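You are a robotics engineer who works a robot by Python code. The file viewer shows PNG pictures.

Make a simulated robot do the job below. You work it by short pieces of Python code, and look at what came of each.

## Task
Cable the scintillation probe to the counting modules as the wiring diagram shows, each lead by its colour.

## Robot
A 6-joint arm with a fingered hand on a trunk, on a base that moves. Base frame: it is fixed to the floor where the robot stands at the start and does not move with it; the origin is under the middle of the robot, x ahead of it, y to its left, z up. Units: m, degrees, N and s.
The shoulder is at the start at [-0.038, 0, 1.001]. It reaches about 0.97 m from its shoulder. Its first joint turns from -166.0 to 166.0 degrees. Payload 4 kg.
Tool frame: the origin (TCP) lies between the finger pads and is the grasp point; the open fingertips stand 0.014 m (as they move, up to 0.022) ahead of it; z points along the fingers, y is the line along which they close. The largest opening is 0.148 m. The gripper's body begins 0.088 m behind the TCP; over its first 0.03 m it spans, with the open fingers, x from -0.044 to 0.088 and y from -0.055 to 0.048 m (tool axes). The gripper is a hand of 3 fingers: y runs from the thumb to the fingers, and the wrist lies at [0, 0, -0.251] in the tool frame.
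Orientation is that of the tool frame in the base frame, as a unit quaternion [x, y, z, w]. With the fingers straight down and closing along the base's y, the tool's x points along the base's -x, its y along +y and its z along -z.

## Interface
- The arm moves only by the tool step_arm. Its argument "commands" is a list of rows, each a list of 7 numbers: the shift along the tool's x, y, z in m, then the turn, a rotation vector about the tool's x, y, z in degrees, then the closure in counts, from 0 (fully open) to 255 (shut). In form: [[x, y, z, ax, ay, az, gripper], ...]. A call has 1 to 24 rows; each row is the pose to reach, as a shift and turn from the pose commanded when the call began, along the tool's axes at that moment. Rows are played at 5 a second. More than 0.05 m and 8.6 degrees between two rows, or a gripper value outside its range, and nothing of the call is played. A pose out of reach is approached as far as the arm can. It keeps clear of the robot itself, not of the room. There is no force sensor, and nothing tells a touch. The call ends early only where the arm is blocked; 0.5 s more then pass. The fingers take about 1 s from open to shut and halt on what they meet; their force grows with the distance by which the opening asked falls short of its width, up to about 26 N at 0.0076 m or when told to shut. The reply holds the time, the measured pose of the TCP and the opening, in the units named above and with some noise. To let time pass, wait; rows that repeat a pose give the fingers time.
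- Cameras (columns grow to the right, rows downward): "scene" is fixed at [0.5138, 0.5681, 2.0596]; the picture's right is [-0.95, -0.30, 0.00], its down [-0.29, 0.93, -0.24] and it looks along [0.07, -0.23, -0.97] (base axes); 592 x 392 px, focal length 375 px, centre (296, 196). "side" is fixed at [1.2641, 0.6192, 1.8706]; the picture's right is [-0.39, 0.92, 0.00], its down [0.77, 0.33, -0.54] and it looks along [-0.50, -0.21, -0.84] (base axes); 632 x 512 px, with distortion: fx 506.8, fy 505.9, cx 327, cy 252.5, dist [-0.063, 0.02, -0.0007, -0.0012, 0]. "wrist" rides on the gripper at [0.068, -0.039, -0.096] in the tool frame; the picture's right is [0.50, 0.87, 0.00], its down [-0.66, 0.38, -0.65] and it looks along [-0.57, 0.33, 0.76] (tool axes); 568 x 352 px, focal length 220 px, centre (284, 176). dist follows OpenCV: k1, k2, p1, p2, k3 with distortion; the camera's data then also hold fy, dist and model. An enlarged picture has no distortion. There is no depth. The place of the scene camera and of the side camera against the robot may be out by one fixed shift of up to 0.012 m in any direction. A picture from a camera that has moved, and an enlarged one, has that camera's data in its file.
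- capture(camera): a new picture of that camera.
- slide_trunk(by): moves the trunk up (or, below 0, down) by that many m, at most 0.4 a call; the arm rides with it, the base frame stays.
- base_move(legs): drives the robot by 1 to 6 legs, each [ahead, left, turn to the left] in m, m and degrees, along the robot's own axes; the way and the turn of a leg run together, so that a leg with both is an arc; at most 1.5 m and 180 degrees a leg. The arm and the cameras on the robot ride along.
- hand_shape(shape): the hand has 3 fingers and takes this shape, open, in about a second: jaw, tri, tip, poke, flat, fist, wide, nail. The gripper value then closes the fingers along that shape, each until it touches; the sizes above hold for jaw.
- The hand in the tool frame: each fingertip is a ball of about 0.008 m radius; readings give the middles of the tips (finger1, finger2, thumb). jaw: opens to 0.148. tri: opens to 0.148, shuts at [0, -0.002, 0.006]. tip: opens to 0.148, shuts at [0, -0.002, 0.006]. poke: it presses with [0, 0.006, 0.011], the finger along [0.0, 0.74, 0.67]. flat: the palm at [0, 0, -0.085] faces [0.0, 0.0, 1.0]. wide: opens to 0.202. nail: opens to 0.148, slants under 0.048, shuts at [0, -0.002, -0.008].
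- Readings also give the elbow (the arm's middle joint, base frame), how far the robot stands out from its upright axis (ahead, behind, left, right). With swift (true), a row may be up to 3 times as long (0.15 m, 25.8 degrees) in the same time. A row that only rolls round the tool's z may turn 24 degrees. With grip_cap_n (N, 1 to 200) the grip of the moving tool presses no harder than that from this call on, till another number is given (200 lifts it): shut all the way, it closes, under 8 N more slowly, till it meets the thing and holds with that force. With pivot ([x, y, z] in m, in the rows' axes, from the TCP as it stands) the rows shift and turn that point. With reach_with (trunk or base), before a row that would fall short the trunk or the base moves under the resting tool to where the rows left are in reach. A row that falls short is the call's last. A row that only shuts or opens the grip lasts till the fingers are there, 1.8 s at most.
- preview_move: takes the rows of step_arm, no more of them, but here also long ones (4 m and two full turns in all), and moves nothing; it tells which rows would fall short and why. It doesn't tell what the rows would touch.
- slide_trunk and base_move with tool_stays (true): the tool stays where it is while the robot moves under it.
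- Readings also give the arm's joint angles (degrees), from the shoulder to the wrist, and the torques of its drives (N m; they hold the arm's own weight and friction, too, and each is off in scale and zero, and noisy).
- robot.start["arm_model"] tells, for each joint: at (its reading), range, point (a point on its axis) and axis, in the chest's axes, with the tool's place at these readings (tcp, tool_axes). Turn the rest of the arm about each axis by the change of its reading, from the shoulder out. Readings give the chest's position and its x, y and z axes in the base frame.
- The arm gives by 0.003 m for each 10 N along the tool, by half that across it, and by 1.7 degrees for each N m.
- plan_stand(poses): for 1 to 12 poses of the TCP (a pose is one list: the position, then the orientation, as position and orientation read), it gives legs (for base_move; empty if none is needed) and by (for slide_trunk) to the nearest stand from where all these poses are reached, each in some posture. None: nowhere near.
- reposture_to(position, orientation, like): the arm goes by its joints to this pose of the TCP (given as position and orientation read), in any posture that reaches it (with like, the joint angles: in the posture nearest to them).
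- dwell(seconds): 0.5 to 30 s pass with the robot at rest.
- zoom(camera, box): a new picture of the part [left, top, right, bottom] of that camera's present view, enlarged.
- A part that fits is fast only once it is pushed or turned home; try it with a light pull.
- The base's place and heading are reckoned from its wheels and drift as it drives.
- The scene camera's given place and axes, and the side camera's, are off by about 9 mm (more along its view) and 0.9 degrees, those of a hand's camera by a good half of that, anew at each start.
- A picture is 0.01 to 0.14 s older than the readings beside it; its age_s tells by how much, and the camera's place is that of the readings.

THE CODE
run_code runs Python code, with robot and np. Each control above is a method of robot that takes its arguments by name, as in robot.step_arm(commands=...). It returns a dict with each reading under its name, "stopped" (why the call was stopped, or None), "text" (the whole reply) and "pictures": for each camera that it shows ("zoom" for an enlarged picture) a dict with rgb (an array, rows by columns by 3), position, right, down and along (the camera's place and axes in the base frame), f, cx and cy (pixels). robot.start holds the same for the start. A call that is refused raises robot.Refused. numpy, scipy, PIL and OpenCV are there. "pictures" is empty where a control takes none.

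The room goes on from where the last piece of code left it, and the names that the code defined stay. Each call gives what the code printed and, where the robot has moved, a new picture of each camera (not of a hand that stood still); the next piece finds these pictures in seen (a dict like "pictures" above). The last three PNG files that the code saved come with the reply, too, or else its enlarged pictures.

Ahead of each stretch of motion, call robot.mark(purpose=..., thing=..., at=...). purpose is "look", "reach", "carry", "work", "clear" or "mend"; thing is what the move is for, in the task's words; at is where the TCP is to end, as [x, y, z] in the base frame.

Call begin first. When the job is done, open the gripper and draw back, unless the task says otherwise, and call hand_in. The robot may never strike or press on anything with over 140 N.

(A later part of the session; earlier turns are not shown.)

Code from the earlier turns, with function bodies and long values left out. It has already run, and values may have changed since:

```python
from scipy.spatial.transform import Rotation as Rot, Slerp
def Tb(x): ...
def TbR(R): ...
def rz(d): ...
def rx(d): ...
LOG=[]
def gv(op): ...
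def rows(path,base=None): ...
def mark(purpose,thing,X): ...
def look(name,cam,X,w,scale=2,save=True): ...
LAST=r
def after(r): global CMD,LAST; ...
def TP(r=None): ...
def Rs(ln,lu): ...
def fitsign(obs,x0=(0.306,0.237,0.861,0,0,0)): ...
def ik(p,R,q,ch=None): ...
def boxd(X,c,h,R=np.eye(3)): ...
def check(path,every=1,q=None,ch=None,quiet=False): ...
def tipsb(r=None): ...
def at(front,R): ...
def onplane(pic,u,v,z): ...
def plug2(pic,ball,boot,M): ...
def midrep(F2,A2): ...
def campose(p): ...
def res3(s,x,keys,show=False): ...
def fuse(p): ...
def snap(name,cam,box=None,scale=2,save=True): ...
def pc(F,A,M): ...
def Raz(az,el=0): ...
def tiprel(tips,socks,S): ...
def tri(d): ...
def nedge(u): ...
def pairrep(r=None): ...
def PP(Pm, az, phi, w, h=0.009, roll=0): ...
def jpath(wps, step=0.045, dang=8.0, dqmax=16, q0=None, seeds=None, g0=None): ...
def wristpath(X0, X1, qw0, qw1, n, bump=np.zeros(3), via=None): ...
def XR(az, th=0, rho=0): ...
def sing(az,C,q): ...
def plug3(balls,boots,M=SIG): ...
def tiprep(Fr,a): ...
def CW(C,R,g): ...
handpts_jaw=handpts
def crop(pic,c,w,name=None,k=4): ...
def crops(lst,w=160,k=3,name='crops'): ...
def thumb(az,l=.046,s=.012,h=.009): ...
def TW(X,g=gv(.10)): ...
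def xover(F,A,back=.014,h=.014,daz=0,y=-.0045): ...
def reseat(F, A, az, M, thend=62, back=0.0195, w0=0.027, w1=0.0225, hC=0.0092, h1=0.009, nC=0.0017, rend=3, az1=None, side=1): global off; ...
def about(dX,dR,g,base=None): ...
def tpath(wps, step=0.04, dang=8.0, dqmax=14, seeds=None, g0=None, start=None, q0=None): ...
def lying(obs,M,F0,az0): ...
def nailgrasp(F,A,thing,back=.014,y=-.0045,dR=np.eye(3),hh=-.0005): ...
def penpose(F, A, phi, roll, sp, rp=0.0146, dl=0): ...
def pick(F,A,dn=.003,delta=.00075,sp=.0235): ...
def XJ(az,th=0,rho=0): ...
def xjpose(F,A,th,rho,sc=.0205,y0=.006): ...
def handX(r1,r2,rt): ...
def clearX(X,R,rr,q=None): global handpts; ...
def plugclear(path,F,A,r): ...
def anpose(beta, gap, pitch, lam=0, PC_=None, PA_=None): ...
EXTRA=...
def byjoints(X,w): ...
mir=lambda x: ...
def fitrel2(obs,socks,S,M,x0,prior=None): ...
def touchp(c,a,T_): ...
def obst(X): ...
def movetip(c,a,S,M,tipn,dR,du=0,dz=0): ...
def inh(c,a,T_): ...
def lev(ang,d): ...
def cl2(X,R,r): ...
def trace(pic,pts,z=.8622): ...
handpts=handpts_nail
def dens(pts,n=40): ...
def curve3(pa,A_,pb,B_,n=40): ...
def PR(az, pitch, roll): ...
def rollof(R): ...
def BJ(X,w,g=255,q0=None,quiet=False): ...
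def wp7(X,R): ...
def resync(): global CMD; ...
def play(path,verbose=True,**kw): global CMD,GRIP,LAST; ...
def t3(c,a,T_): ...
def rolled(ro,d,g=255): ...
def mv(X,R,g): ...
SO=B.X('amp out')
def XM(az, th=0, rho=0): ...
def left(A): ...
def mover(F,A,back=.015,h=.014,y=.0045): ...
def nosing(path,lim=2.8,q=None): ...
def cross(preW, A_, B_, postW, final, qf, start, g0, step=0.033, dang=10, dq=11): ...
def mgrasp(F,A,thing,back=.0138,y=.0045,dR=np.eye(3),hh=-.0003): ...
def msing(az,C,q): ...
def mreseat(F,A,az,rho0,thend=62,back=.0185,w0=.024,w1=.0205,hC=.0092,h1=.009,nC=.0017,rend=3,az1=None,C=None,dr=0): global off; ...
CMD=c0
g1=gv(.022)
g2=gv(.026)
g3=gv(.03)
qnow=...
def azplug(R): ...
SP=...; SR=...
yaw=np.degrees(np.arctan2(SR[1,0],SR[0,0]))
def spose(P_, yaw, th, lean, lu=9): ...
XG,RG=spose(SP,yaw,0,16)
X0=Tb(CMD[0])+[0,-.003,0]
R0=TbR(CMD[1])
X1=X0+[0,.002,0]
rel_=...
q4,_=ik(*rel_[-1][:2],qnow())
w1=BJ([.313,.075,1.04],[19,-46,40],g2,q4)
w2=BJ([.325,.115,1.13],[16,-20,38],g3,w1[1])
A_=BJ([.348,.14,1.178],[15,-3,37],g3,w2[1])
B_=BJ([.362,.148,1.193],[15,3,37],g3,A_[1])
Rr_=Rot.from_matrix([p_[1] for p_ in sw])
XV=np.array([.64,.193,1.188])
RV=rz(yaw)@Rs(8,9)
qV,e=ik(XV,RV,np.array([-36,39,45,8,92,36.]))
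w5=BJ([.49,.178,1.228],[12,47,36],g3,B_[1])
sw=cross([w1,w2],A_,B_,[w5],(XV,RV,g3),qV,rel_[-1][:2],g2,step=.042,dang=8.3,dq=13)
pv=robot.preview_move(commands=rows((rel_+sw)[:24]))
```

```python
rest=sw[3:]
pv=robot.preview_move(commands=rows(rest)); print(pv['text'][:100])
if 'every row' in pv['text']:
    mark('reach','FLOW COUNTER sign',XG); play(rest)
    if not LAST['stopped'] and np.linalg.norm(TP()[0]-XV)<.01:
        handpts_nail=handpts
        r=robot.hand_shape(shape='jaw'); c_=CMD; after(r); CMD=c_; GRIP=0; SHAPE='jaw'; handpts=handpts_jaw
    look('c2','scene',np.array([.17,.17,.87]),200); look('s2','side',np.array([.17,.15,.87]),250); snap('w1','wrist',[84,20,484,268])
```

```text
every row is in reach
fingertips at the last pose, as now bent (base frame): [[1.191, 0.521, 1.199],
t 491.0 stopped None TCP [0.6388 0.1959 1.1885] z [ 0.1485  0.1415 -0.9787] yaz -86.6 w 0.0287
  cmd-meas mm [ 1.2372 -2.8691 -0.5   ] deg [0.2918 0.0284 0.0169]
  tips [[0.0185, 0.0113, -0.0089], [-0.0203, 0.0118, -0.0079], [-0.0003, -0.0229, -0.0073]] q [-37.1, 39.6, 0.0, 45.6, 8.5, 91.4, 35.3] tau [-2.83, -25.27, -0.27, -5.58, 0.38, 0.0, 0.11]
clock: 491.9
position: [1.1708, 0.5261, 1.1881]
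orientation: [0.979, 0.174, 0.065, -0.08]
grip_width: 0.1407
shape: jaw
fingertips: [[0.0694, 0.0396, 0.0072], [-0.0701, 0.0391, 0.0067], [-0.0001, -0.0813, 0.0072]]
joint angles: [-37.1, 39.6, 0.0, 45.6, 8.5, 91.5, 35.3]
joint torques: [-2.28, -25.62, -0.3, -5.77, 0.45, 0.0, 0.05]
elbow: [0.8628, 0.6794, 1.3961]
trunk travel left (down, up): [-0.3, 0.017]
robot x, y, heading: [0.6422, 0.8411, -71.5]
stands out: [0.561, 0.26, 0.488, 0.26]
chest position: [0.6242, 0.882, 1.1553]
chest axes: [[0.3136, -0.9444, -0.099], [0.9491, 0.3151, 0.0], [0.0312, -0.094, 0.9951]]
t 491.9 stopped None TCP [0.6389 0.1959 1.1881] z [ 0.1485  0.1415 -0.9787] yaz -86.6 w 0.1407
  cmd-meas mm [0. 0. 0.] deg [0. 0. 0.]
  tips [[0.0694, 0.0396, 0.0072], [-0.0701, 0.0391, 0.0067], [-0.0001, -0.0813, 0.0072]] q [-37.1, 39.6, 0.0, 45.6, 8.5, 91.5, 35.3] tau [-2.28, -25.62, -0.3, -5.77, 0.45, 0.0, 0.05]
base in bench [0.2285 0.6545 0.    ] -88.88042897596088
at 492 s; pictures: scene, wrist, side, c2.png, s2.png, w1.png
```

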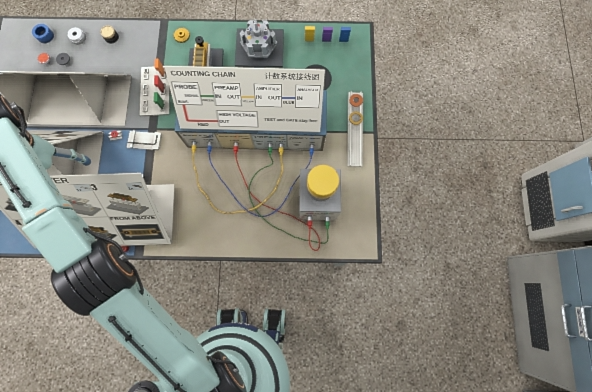

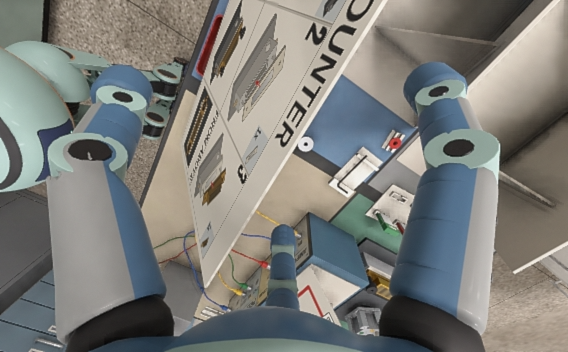

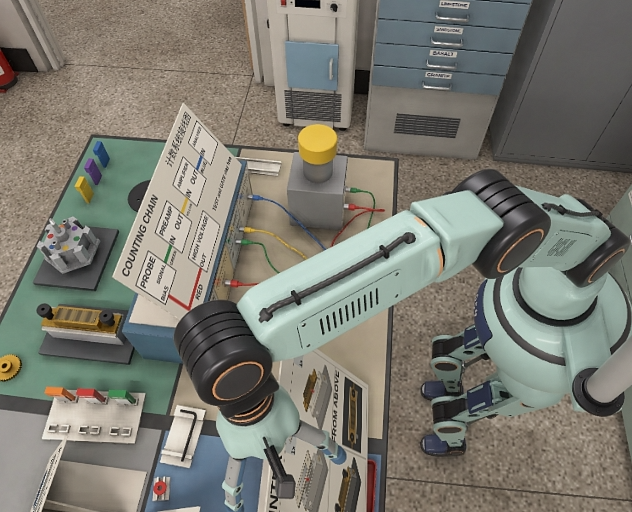

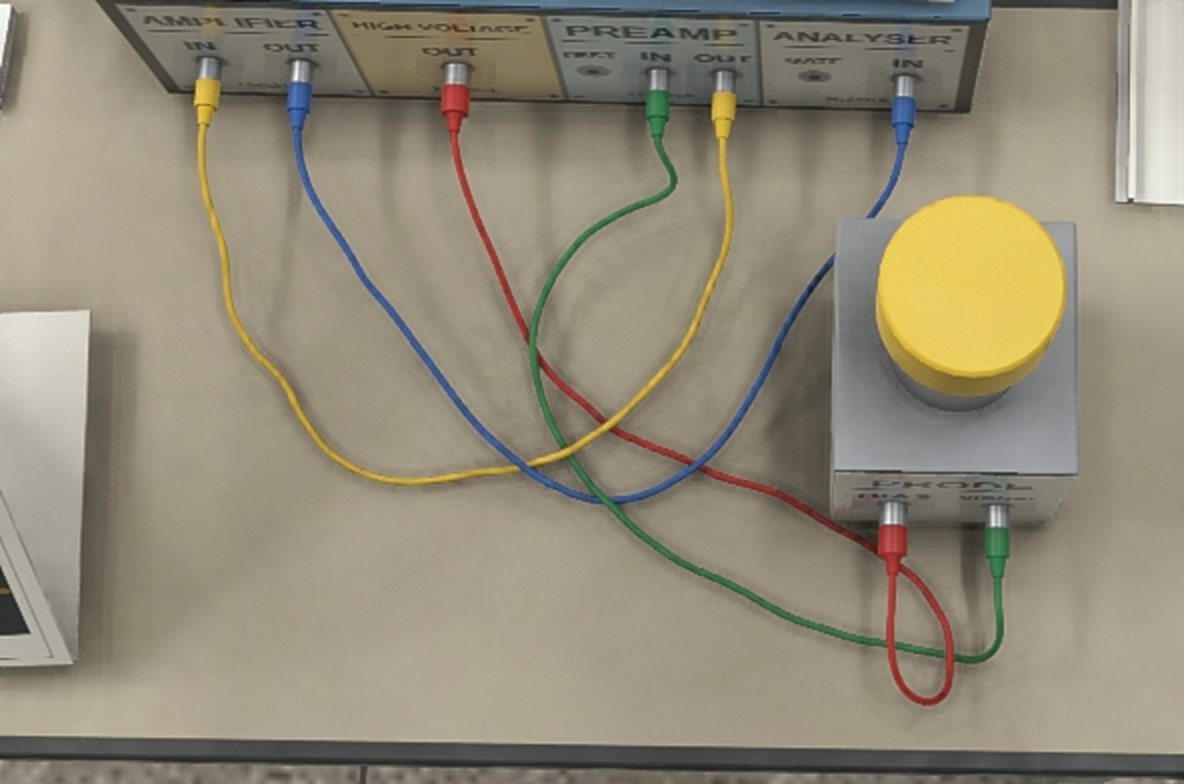

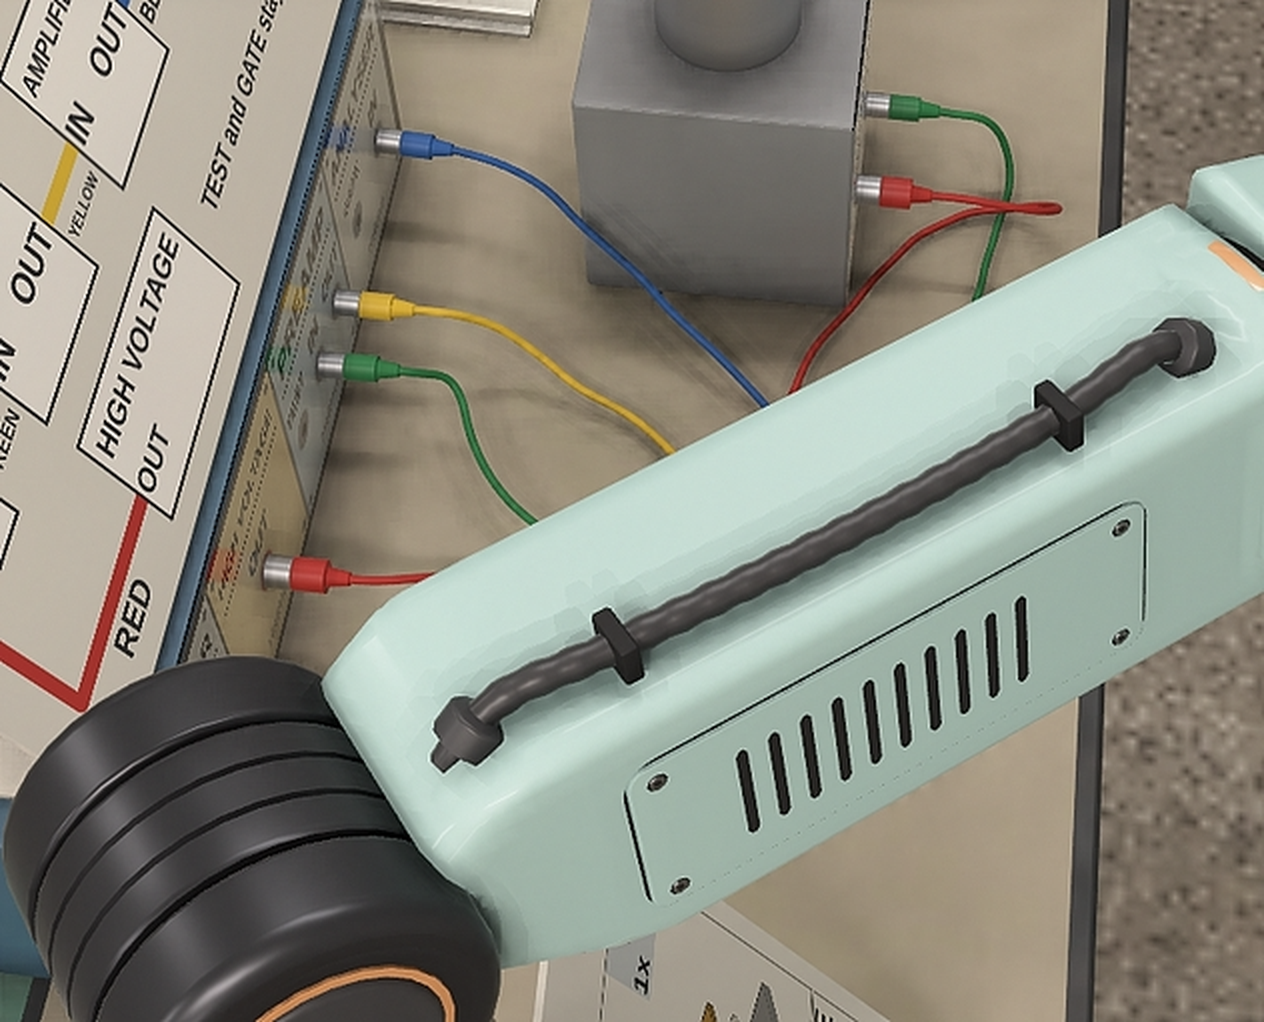

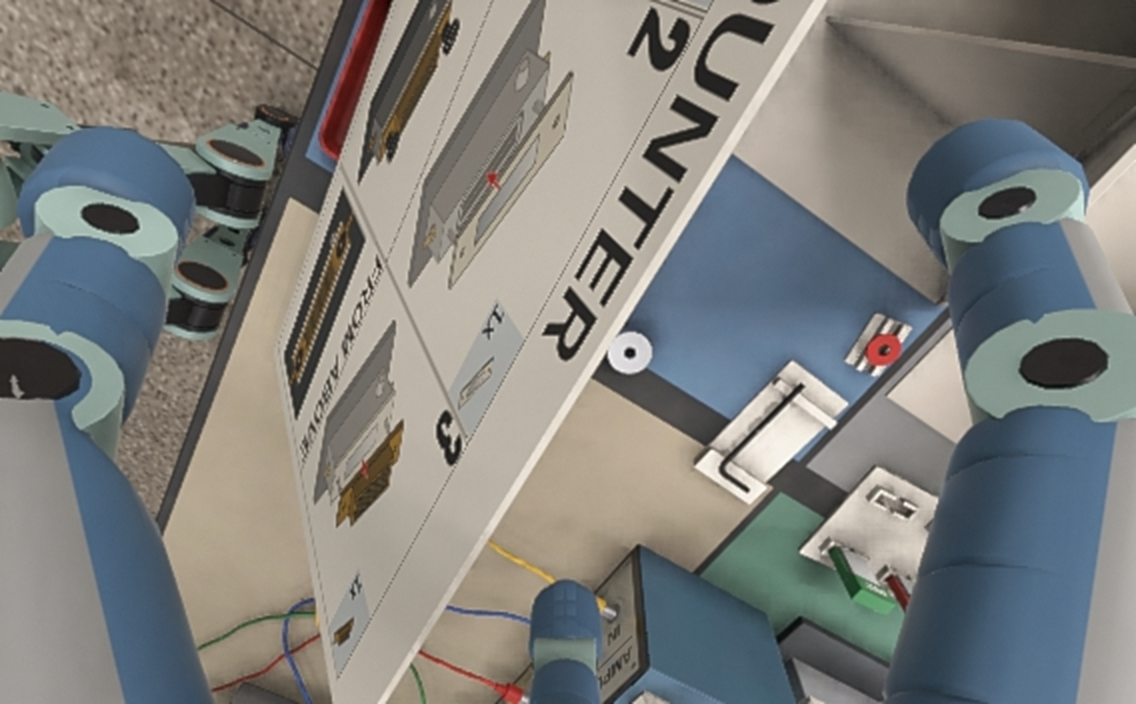

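```python
for uv in ((808,0),(600,345),(372,704),(832,0),(612,352),(388,704)):
    X=onplane('w1',*uv,1.1488); print(uv,X.round(4),((X-SP)@SR).round(4))
print(TP()[0],Tb(CMD[0]))
XG,RG=spose(SP,yaw,0,16)
sl=Slerp([0,1],Rot.from_matrix([TbR(CMD[1]),RG])); Xc=Tb(CMD[0])
path=[(Xc+(XG-Xc)*np.array([t,t**2,t]),sl(t).as_matrix(),g) for t,g in ((.12,gv(.11)),(.4,gv(.075)),(.7,gv(.055)),(.92,gv(.04)),(1,gv(.03)))]
check(path); print(robot.preview_move(commands=rows(path))['text'][:100])
for X_,R_,g in path:
    w=.148*(1-g/255); H_,Rr,Nm=handpts(.008+w/2); d=boxd((X_+H_@R_.T-SP)@SR,np.array([0,-.074,.132]),np.array([.209,.003,.152]),rx(29.6))-Rr
    print({n:round(1e3*min(d[i] for i,m in enumerate(Nm) if m==n)) for n in ('tip','f30','f150','f270','palm')})
```

```text
(808, 0) [0.7245 0.1939 1.1488] [ 0.0772 -0.1471  0.2625]
(600, 345) [0.6418 0.1884 1.1488] [-0.0057 -0.1477  0.263 ]
(372, 704) [0.4782 0.1812 1.1488] [-0.1694 -0.1451  0.2639]
(832, 0) [0.727  0.1899 1.1488] [ 0.0794 -0.1512  0.2625]
(612, 352) [0.6419 0.1847 1.1488] [-0.0058 -0.1513  0.263 ]
(388, 704) [0.4817 0.1763 1.1488] [-0.1662 -0.1503  0.2639]
[0.6384 0.1959 1.1877] [0.64  0.193 1.188]
0 [0.641 0.193 1.181] [-37.  42.  43.   9.  93.  35.] dq 2 
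1 [0.643 0.194 1.165] [-37.  44.  43.  10.  93.  35.] dq 2 
2 [0.646 0.196 1.148] [-36.  46.  42.  12.  94.  35.] dq 2 
3 [0.648 0.198 1.135] [-36.  47.  42.  13.  95.  35.] dq 1 
4 [0.648 0.199 1.131] [-36.  47.  42.  13.  95.  35.] dq 0 
rows 5 max dq 2 {'table': (251, 'tip', 4), 'bin': (269, 'f150', 0), 'diag': (272, 'f150', 0), 'probe': (457, 'fore', 4), 'sign': (0, 'f30', 2), 'green': (507, 'f150', 0), 'blue': (624, 'f150', 0), 'yellow': (540, 'f150', 0), 'red': (416, 'f150', 0), 'yfar': (329, 'f150', 0), 'rplug': (546, 'fore', 4), 'gfar': (584, 'fore', 4), 'ycord': (327, 'f150', 0), 'rcord': (420, 'f150', 0), 'bfar': (360, 'f150', 0)}
every row is in reach
fingertips at the last pose, as now bent (base frame): [[1.258, 0.521, 1.126],
{'tip': 16, 'f30': 33, 'f150': 19, 'f270': 70, 'palm': 109}
{'tip': 3, 'f30': 13, 'f150': 4, 'f270': 47, 'palm': 93}
{'tip': 0, 'f30': 0, 'f150': 2, 'f270': 31, 'palm': 75}
{'tip': 1, 'f30': 1, 'f150': 3, 'f270': 20, 'palm': 62}
{'tip': 0, 'f30': 0, 'f150': 2, 'f270': 13, 'palm': 57}
at 492 s; pictures: scene, wrist, side
```

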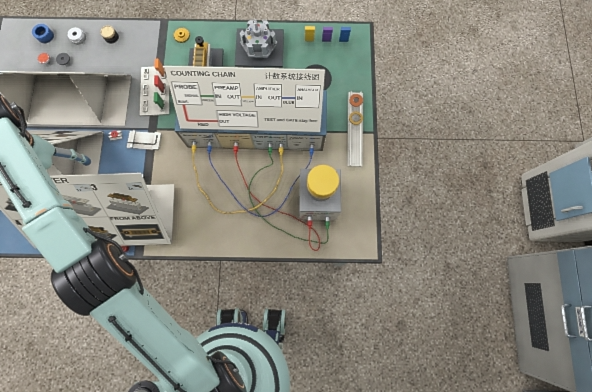

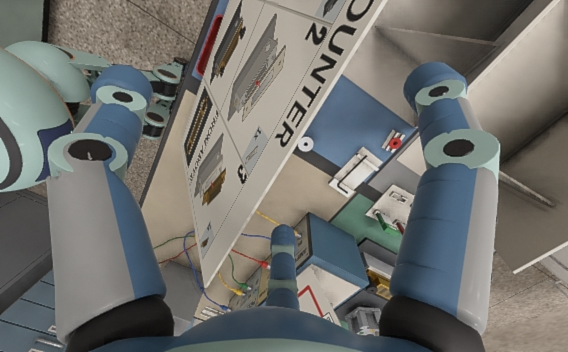

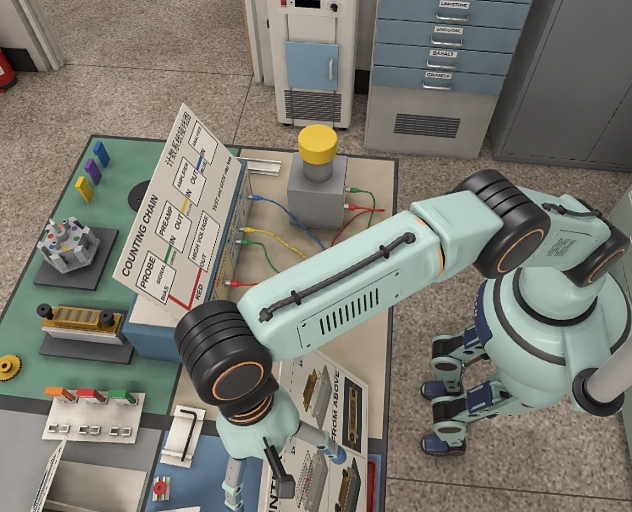

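```python
XGc=XG+[.001,-.002,-.001]
path=[(Xc+(XGc-Xc)*t+[0,dn,0],sl(t).as_matrix(),g) for t,dn,g in ((.12,-.004,gv(.115)),(.4,-.009,gv(.085)),(.7,-.008,gv(.066)),(.92,-.004,gv(.052)),(1,-.001,gv(.04)))]
for X_,R_,g in path:
    w=.148*(1-g/255); H_,Rr,Nm=handpts(.008+w/2); d=boxd((X_+[0,.002,0]+H_@R_.T-SP)@SR,np.array([0,-.076,.132]),np.array([.209,.002,.152]),rx(29.6))-Rr
    print({n:round(1e3*min(d[i] for i,m in enumerate(Nm) if m==n)) for n in ('tip','f30','f150','f270','palm')})
path+=[(XGc,RG,gv(.02)),(XGc,RG,255),(XGc,RG,255)]
mark('reach','FLOW COUNTER sign',XG); play(path,grip_cap_n=40)
print(((tipsb()-SP)@SR).round(4))
snap('w1','wrist',[144,60,424,234]); look('s1','side',XG,150)
```

```text
{'tip': 17, 'f30': 34, 'f150': 20, 'f270': 74, 'palm': 109}
{'tip': 10, 'f30': 19, 'f150': 11, 'f270': 49, 'palm': 93}
{'tip': 7, 'f30': 7, 'f150': 10, 'f270': 33, 'palm': 76}
{'tip': 7, 'f30': 6, 'f150': 8, 'f270': 25, 'palm': 62}
{'tip': 3, 'f30': 3, 'f150': 5, 'f270': 19, 'palm': 57}
t 496.3 stopped None TCP [0.6484 0.1984 1.1308] z [ 0.1428  0.2797 -0.9494] yaz -86.5 w 0.0021
  cmd-meas mm [ 1.004  -1.415  -1.1046] deg [ 0.0855  0.1825 -0.0476]
  tips [[0.0055, 0.0019, 0.0062], [-0.0049, 0.0012, 0.0061], [0.0002, -0.0108, 0.0055]] q [-35.9, 47.3, 0.0, 41.9, 13.1, 94.2, 34.8] tau [-2.51, -29.29, -0.22, -6.17, 0.7, 0.12, 0.05]
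[[ 0.0077 -0.1386  0.2393]
 [-0.0026 -0.1375  0.238 ]
 [ 0.0024 -0.1263  0.2426]]
at 496 s; pictures: scene, wrist, side, w1.png, s1.png
```

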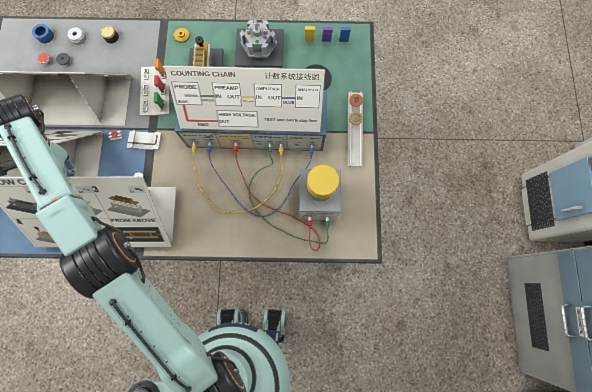

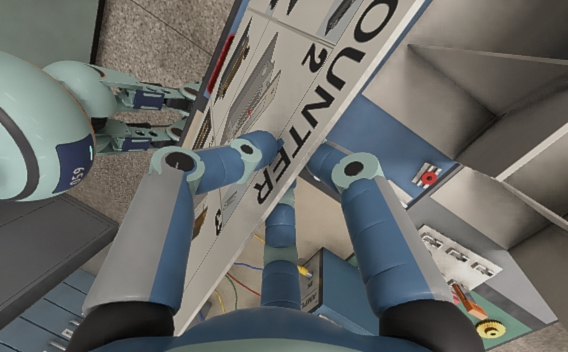

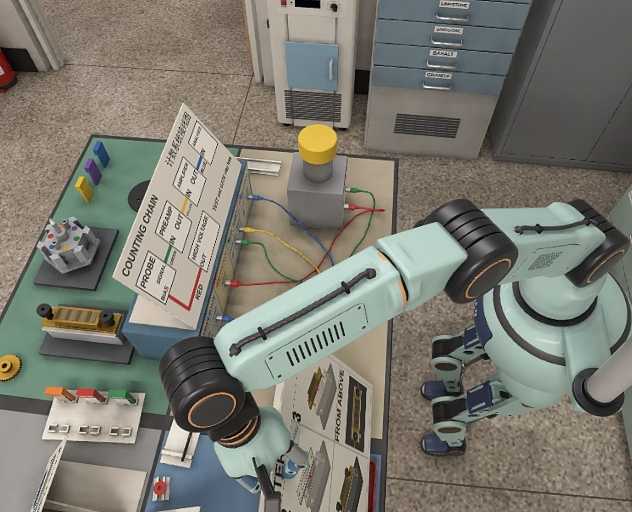

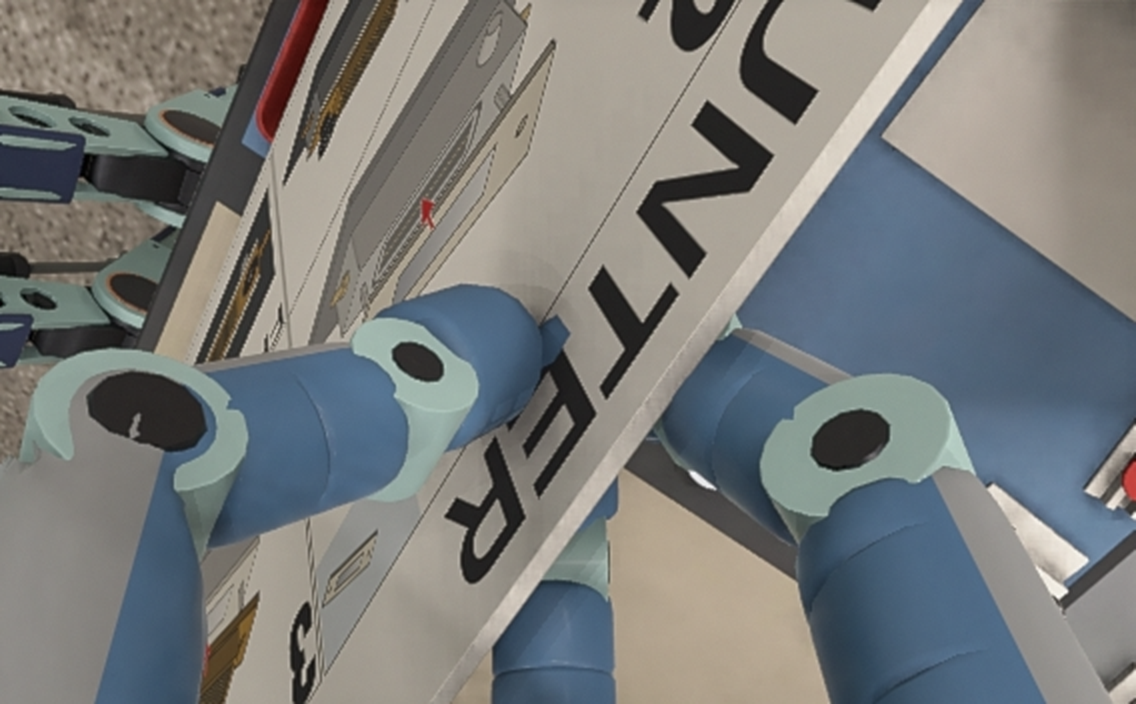

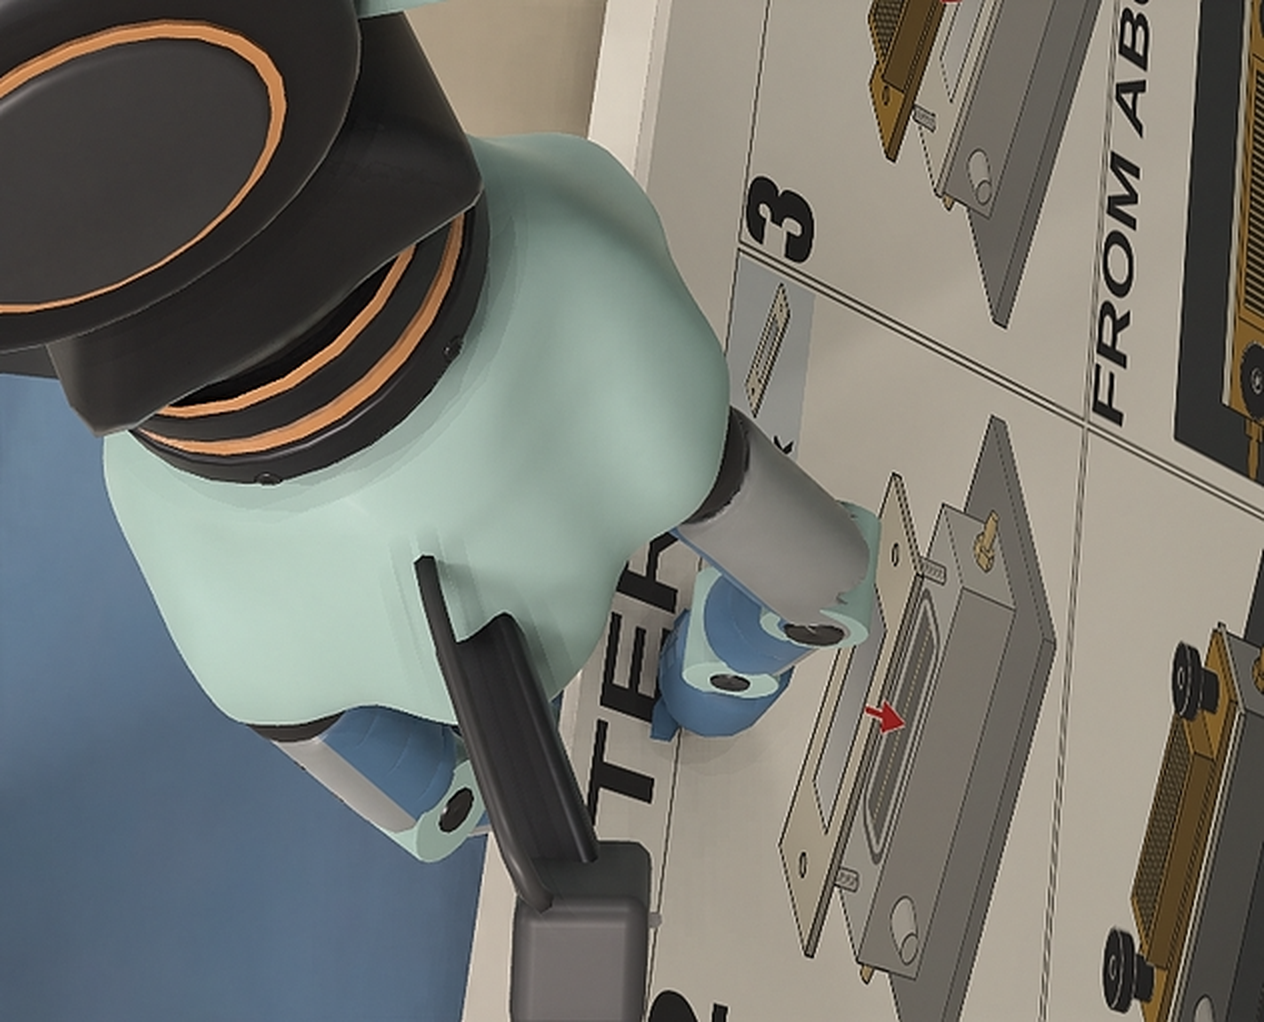

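```python
snap('g1','scene',[20,150,200,269]); snap('g2','side',[240,320,450,490])
```

```text
at 496 s; pictures: g1.png, g2.png
```

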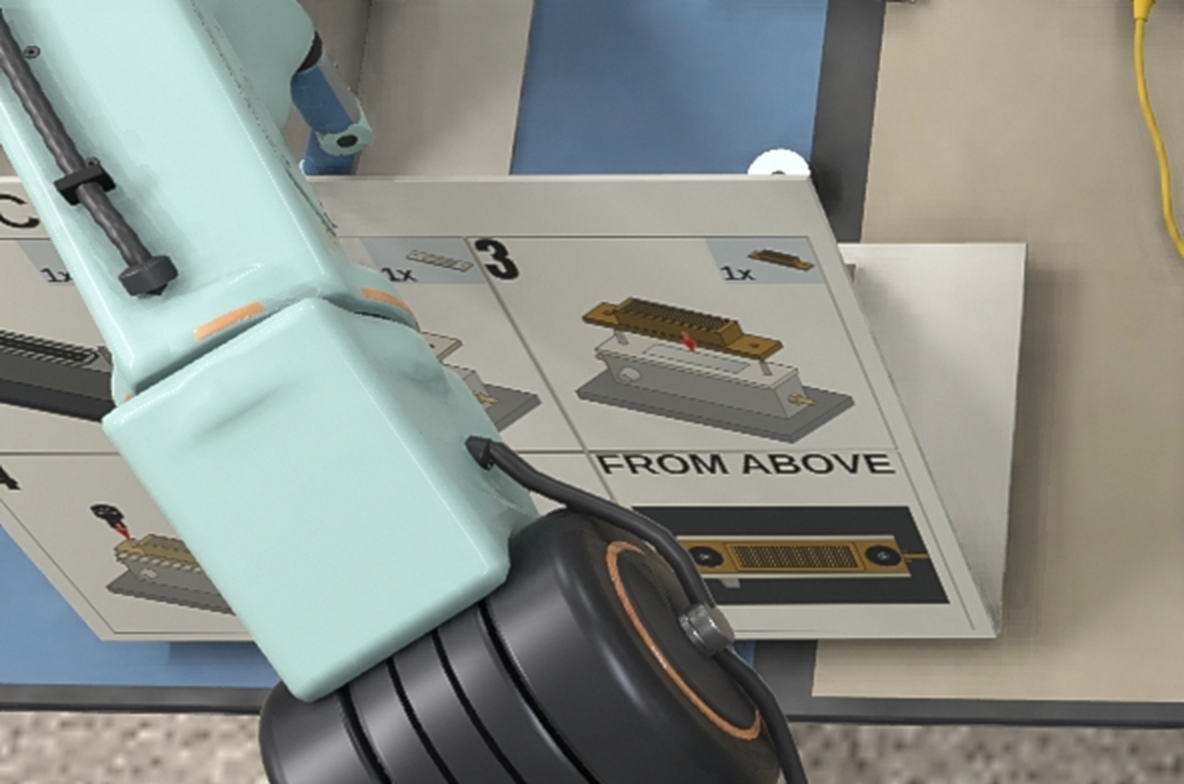

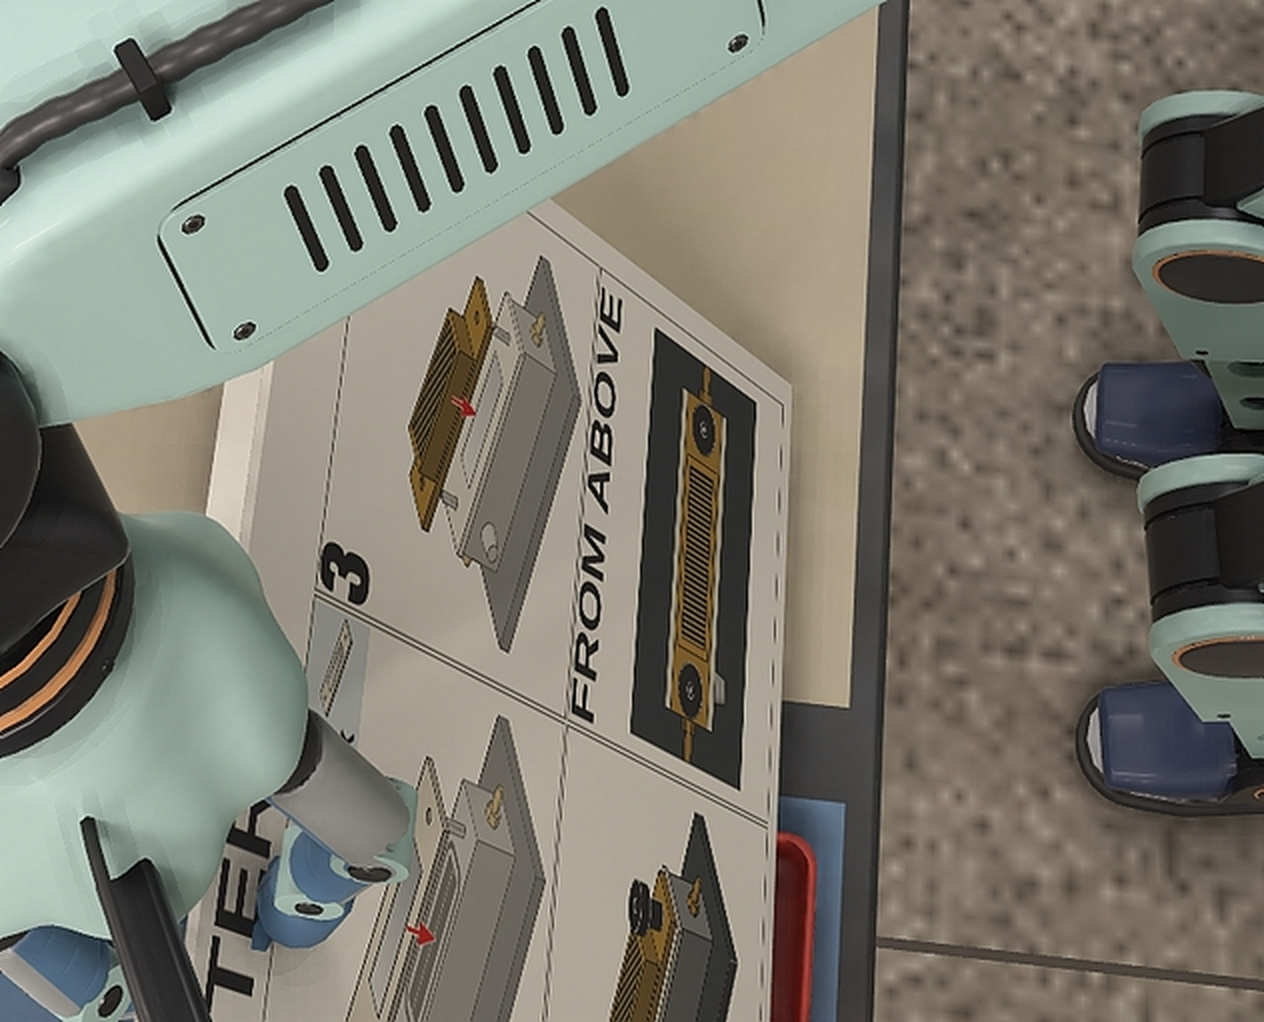

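```python
SP,SR=fitsign([('g1','tn',809,178),('g1','fn',1026,244),('g1','bn',995,636),('g1','bf',103,639),('g2','bn',793,386)],(.64,.34,.887,0,0,1.5))
yawS=np.degrees(np.arctan2(SR[1,0],SR[0,0])); p,R=TP(); GT=(p-SP)@SR; print('TCP in sign',GT,yawS)
off=Tb(CMD[0])-p
def tip_(th,P_=None,yw=None,up=0,yh=None):
    P_=SP if P_ is None else P_; yw=yawS if yw is None else yw; yh=yaw if yh is None else yh
    return (P_+rz(yw)@rx(-th)@GT+[0,0,up]+off, rz(yh)@Rs(16-th*11/22.5,9),255)
tipP=[tip_(th,up=up) for th,up in ((1,.0005),(3.5,.001),(7,.0015),(10.5,.002),(14,.002),(17.3,.002),(20,.003),(21.8,.005),(22.4,.012),(22.5,.02))]
check(tipP,every=3); print(robot.preview_move(commands=rows(tipP))['text'][:100])
```

```text
sign [ 0.6393  0.3407  0.8887  0.0792 -0.3837  1.5185] res mm [-0.1  0.  -0.5  0.8  0.3  0.1 -0.  -0.2 -0.5 -0.3]
tf [0.8504 0.1974 1.1529]
tn [0.4326 0.1863 1.1501]
bf [0.8482 0.3463 0.8931]
bn [0.4304 0.3352 0.8903]
ff [0.8532 0.1563 0.8918]
fn [0.4354 0.1453 0.889 ]
g1 [0.5187 0.1575 0.8896]
g2 [0.7694 0.1641 0.8913]
TCP in sign [ 0.0071 -0.1418  0.2416] 1.518547658419487
0 [0.651 0.202 1.133] [-36.  47.  42.  13.  94.  35.] dq 1 
3 [0.65  0.244 1.154] [-40.  35.  61.  10.  83.  37.] dq 6 
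6 [0.649 0.289 1.167] [-44.  26.  74.   7.  75.  40.] dq 3 
9 [0.648 0.301 1.186] [-46.  23.  75.   6.  75.  42.] dq 1 
rows 10 max dq 7 {'table': (256, 'tip', 0), 'bin': (290, 'f150', 0), 'diag': (300, 'f150', 0), 'probe': (460, 'fore', 0), 'sign': (-12, 'f150', 1), 'green': (532, 'f150', 0), 'blue': (641, 'fore', 0), 'yellow': (566, 'f150', 0), 'red': (438, 'f150', 0), 'yfar': (344, 'f150', 0), 'rplug': (550, 'fore', 0), 'gfar': (587, 'fore', 0), 'ycord': (340, 'f150', 0), 'rcord': (441, 'f150', 0), 'bfar': (378, 'f150', 0)}
every row is in reach
fingertips at the last pose, as now bent (base frame): [[1.153, 0.631, 1.181],
at 496 s; pictures: scene, wrist, side
```

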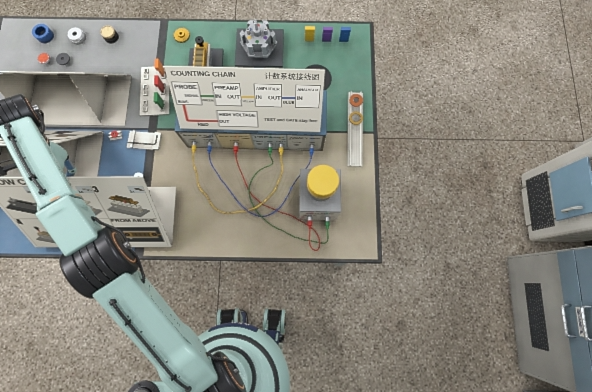

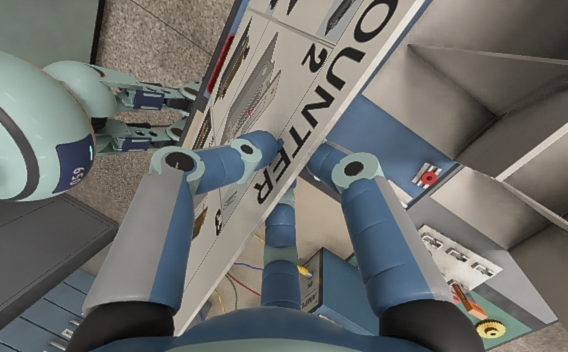

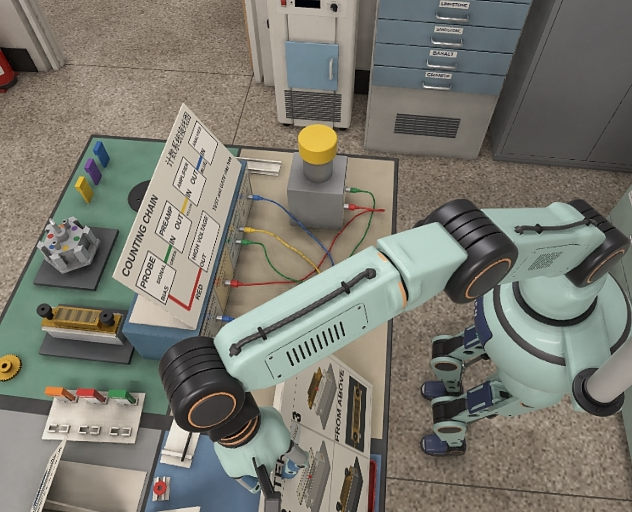

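```python
XE=np.array([.314,.269,.866])+GT
mark('carry','FLOW COUNTER sign',XE); play(tipP)
snap('g1','scene',[20,150,200,269]); snap('g2','side',[240,320,450,490]); snap('w1','wrist',[144,60,424,234])
```

```text
t 498.8 stopped None TCP [0.6469 0.3032 1.1874] z [ 0.1548  0.0969 -0.9832] yaz -86.6 w 0.0021
  cmd-meas mm [ 1.3301 -2.6515 -1.6869] deg [-0.1021  0.2145  0.0259]
  tips [[0.0055, 0.0019, 0.0062], [-0.0049, 0.0012, 0.0061], [0.0002, -0.0108, 0.0055]] q [-45.8, 22.7, 0.0, 75.6, 6.2, 75.2, 42.1] tau [-2.43, -22.14, -0.38, -6.67, 0.56, -0.01, 0.12]
at 499 s; pictures: scene, wrist, side, g1.png, g2.png, w1.png
```

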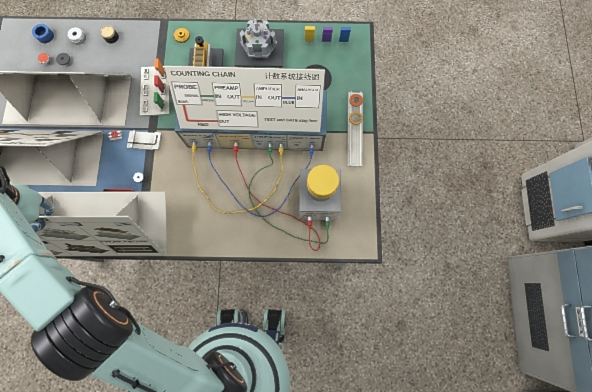

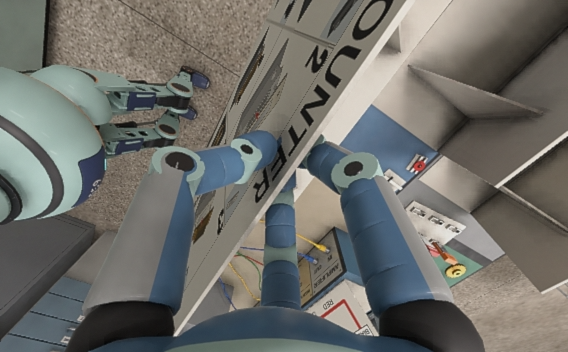

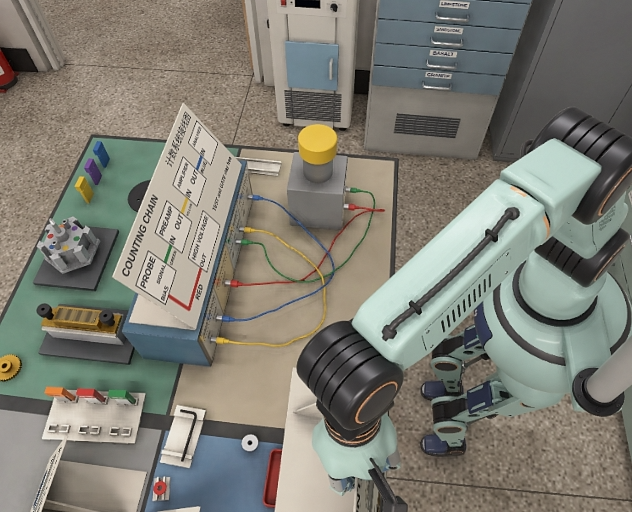

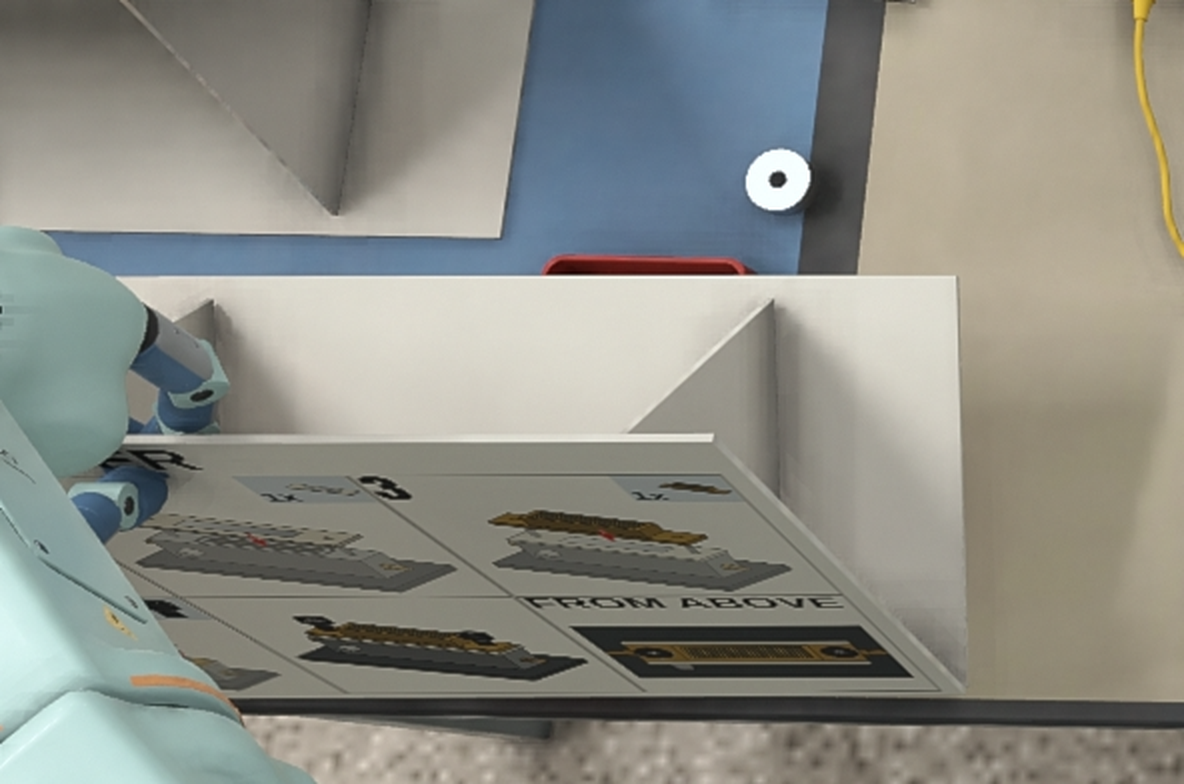

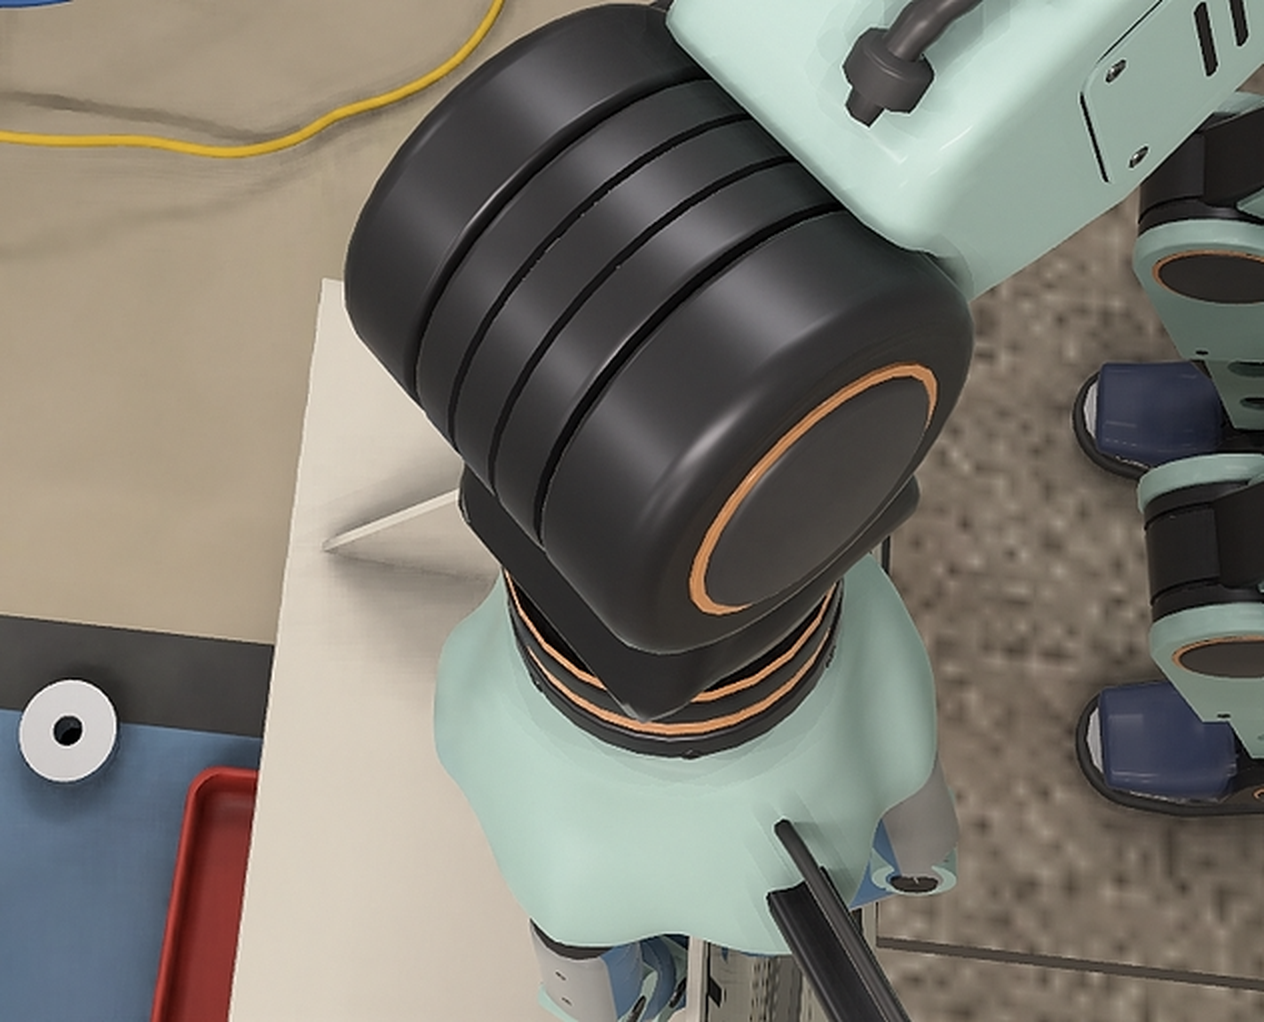

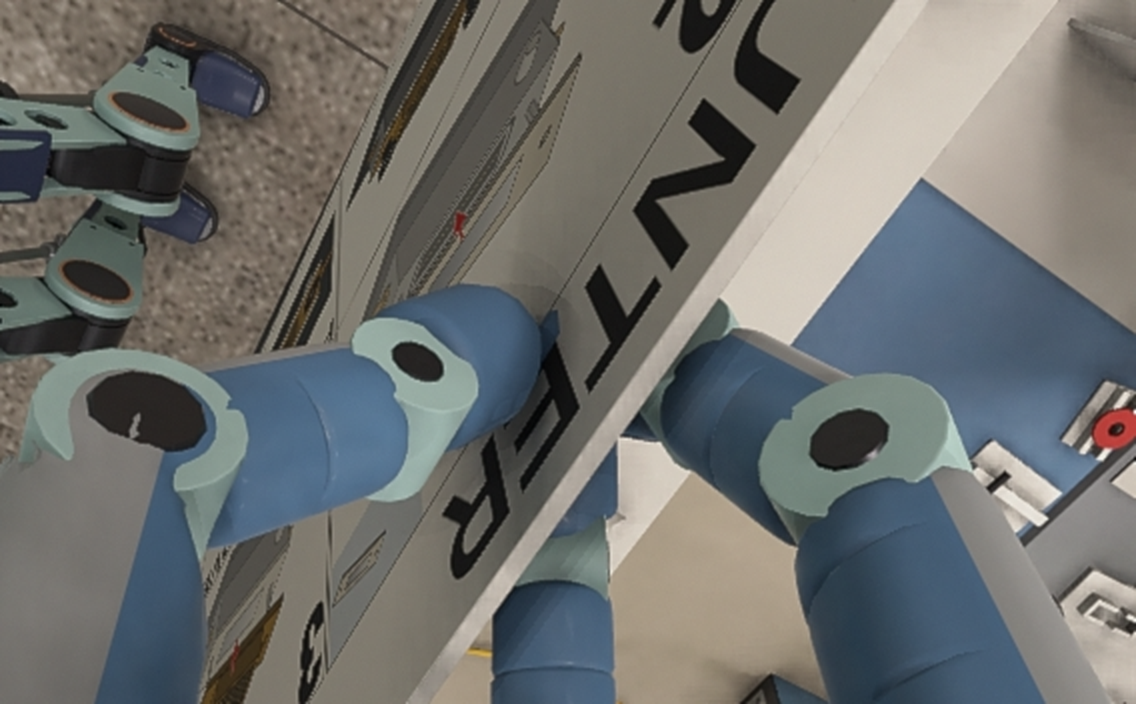

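```python
SH,SHR=fitsign([('g1','tn',714,441),('g1','fn',958,276),('g1','bn',966,692),('g1','g1',774,300),('g1','g2',213,299),('g2','fn',324,279),('g2','g1',324,548)],(.64,.34,.91,-22,0,1.5))
p,R=TP(); print('TCP in sign',(p-SH)@SHR,'front edge - TCP',SH-p)
```

```text
sign [  0.6439   0.3667   0.9113 -17.3268  -0.9978   1.5546] res mm [ 0.3 -0.1 -0.5  0.6 -0.1 -0.9 -0.7 -0.3  0.6  0.1  0.5  0.1  0.  -0.3]
tf [0.8494 0.3088 1.2102]
tn [0.4316 0.2975 1.2029]
bf [0.8528 0.3733 0.9178]
bn [0.435  0.3619 0.9106]
ff [0.8567 0.1916 0.9735]
fn [0.4389 0.1803 0.9662]
g1 [0.5223 0.1921 0.9647]
g2 [0.773  0.1989 0.969 ]
TCP in sign [ 0.0063 -0.1431  0.2446] front edge - TCP [-0.0032  0.0637 -0.2762]
at 499 s; pictures: none, as the robot has not moved
```

```python
X0=Tb(CMD[0]); R0=TbR(CMD[1]); X1=np.array([.319,.258,1.186]); R1=rz(-1.5)@R0
inc=np.r_[.2,.45,.7,.9,np.ones(11),.9,.7,.45,.2]; s=np.cumsum(inc)/inc.sum()
sl=Slerp([0,1],Rot.from_matrix([R0,R1]))
path=[(X0+(X1-X0)*t+[0,0,.004*np.sin(np.pi*t)],sl(t).as_matrix(),255) for t in s]
check(path,every=6); pv=robot.preview_move(commands=rows(path)); print(pv['text'][:100])
if 'every row' in pv['text']:
    play(path)
    snap('g1','scene',[130,120,340,259]); snap('g2','side',[200,180,460,450]); snap('w1','wrist',[144,60,424,234])
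```

```text
0 [0.644 0.3   1.186] [-45.  23.  76.   6.  75.  42.] dq 0 
6 [0.537 0.286 1.189] [-35.  13.  89.   7.  73.  31.] dq 2 
12 [0.409 0.27  1.189] [-19.   6.  98.   9.  73.  16.] dq 3 
18 [0.319 0.258 1.186] [ -7.   4. 100.   9.  74.   4.] dq 1 
rows 19 max dq 3 {'table': (310, 'tip', 0), 'bin': (299, 'f150', 18), 'diag': (300, 'f150', 17), 'probe': (278, 'f150', 18), 'sign': (72, 'f30', 12), 'green': (365, 'f150', 18), 'blue': (434, 'f150', 18), 'yellow': (386, 'f150', 18), 'red': (327, 'f150', 18), 'yfar': (335, 'f150', 14), 'rplug': (384, 'f150', 18), 'gfar': (425, 'f150', 18), 'ycord': (307, 'tip', 16), 'rcord': (318, 'f150', 18), 'bfar': (331, 'f150', 17)}
every row is in reach
fingertips at the last pose, as now bent (base frame): [[0.852, 0.491, 1.181],
t 502.9 stopped None TCP [0.32   0.2589 1.1862] z [ 0.155   0.0916 -0.9837] yaz -87.6 w 0.0021
  cmd-meas mm [-1.0253 -0.8566 -0.2   ] deg [ 0.0576  0.1352 -0.5196]
  tips [[0.0055, 0.0019, 0.0062], [-0.0049, 0.0012, 0.0061], [0.0002, -0.0108, 0.0055]] q [-6.8, 4.0, 0.0, 100.4, 9.2, 74.3, 3.0] tau [-0.98, -15.36, -0.47, -6.4, 0.44, 0.05, 0.13]
at 503 s; pictures: scene, wrist, side, g1.png, g2.png, w1.png
```

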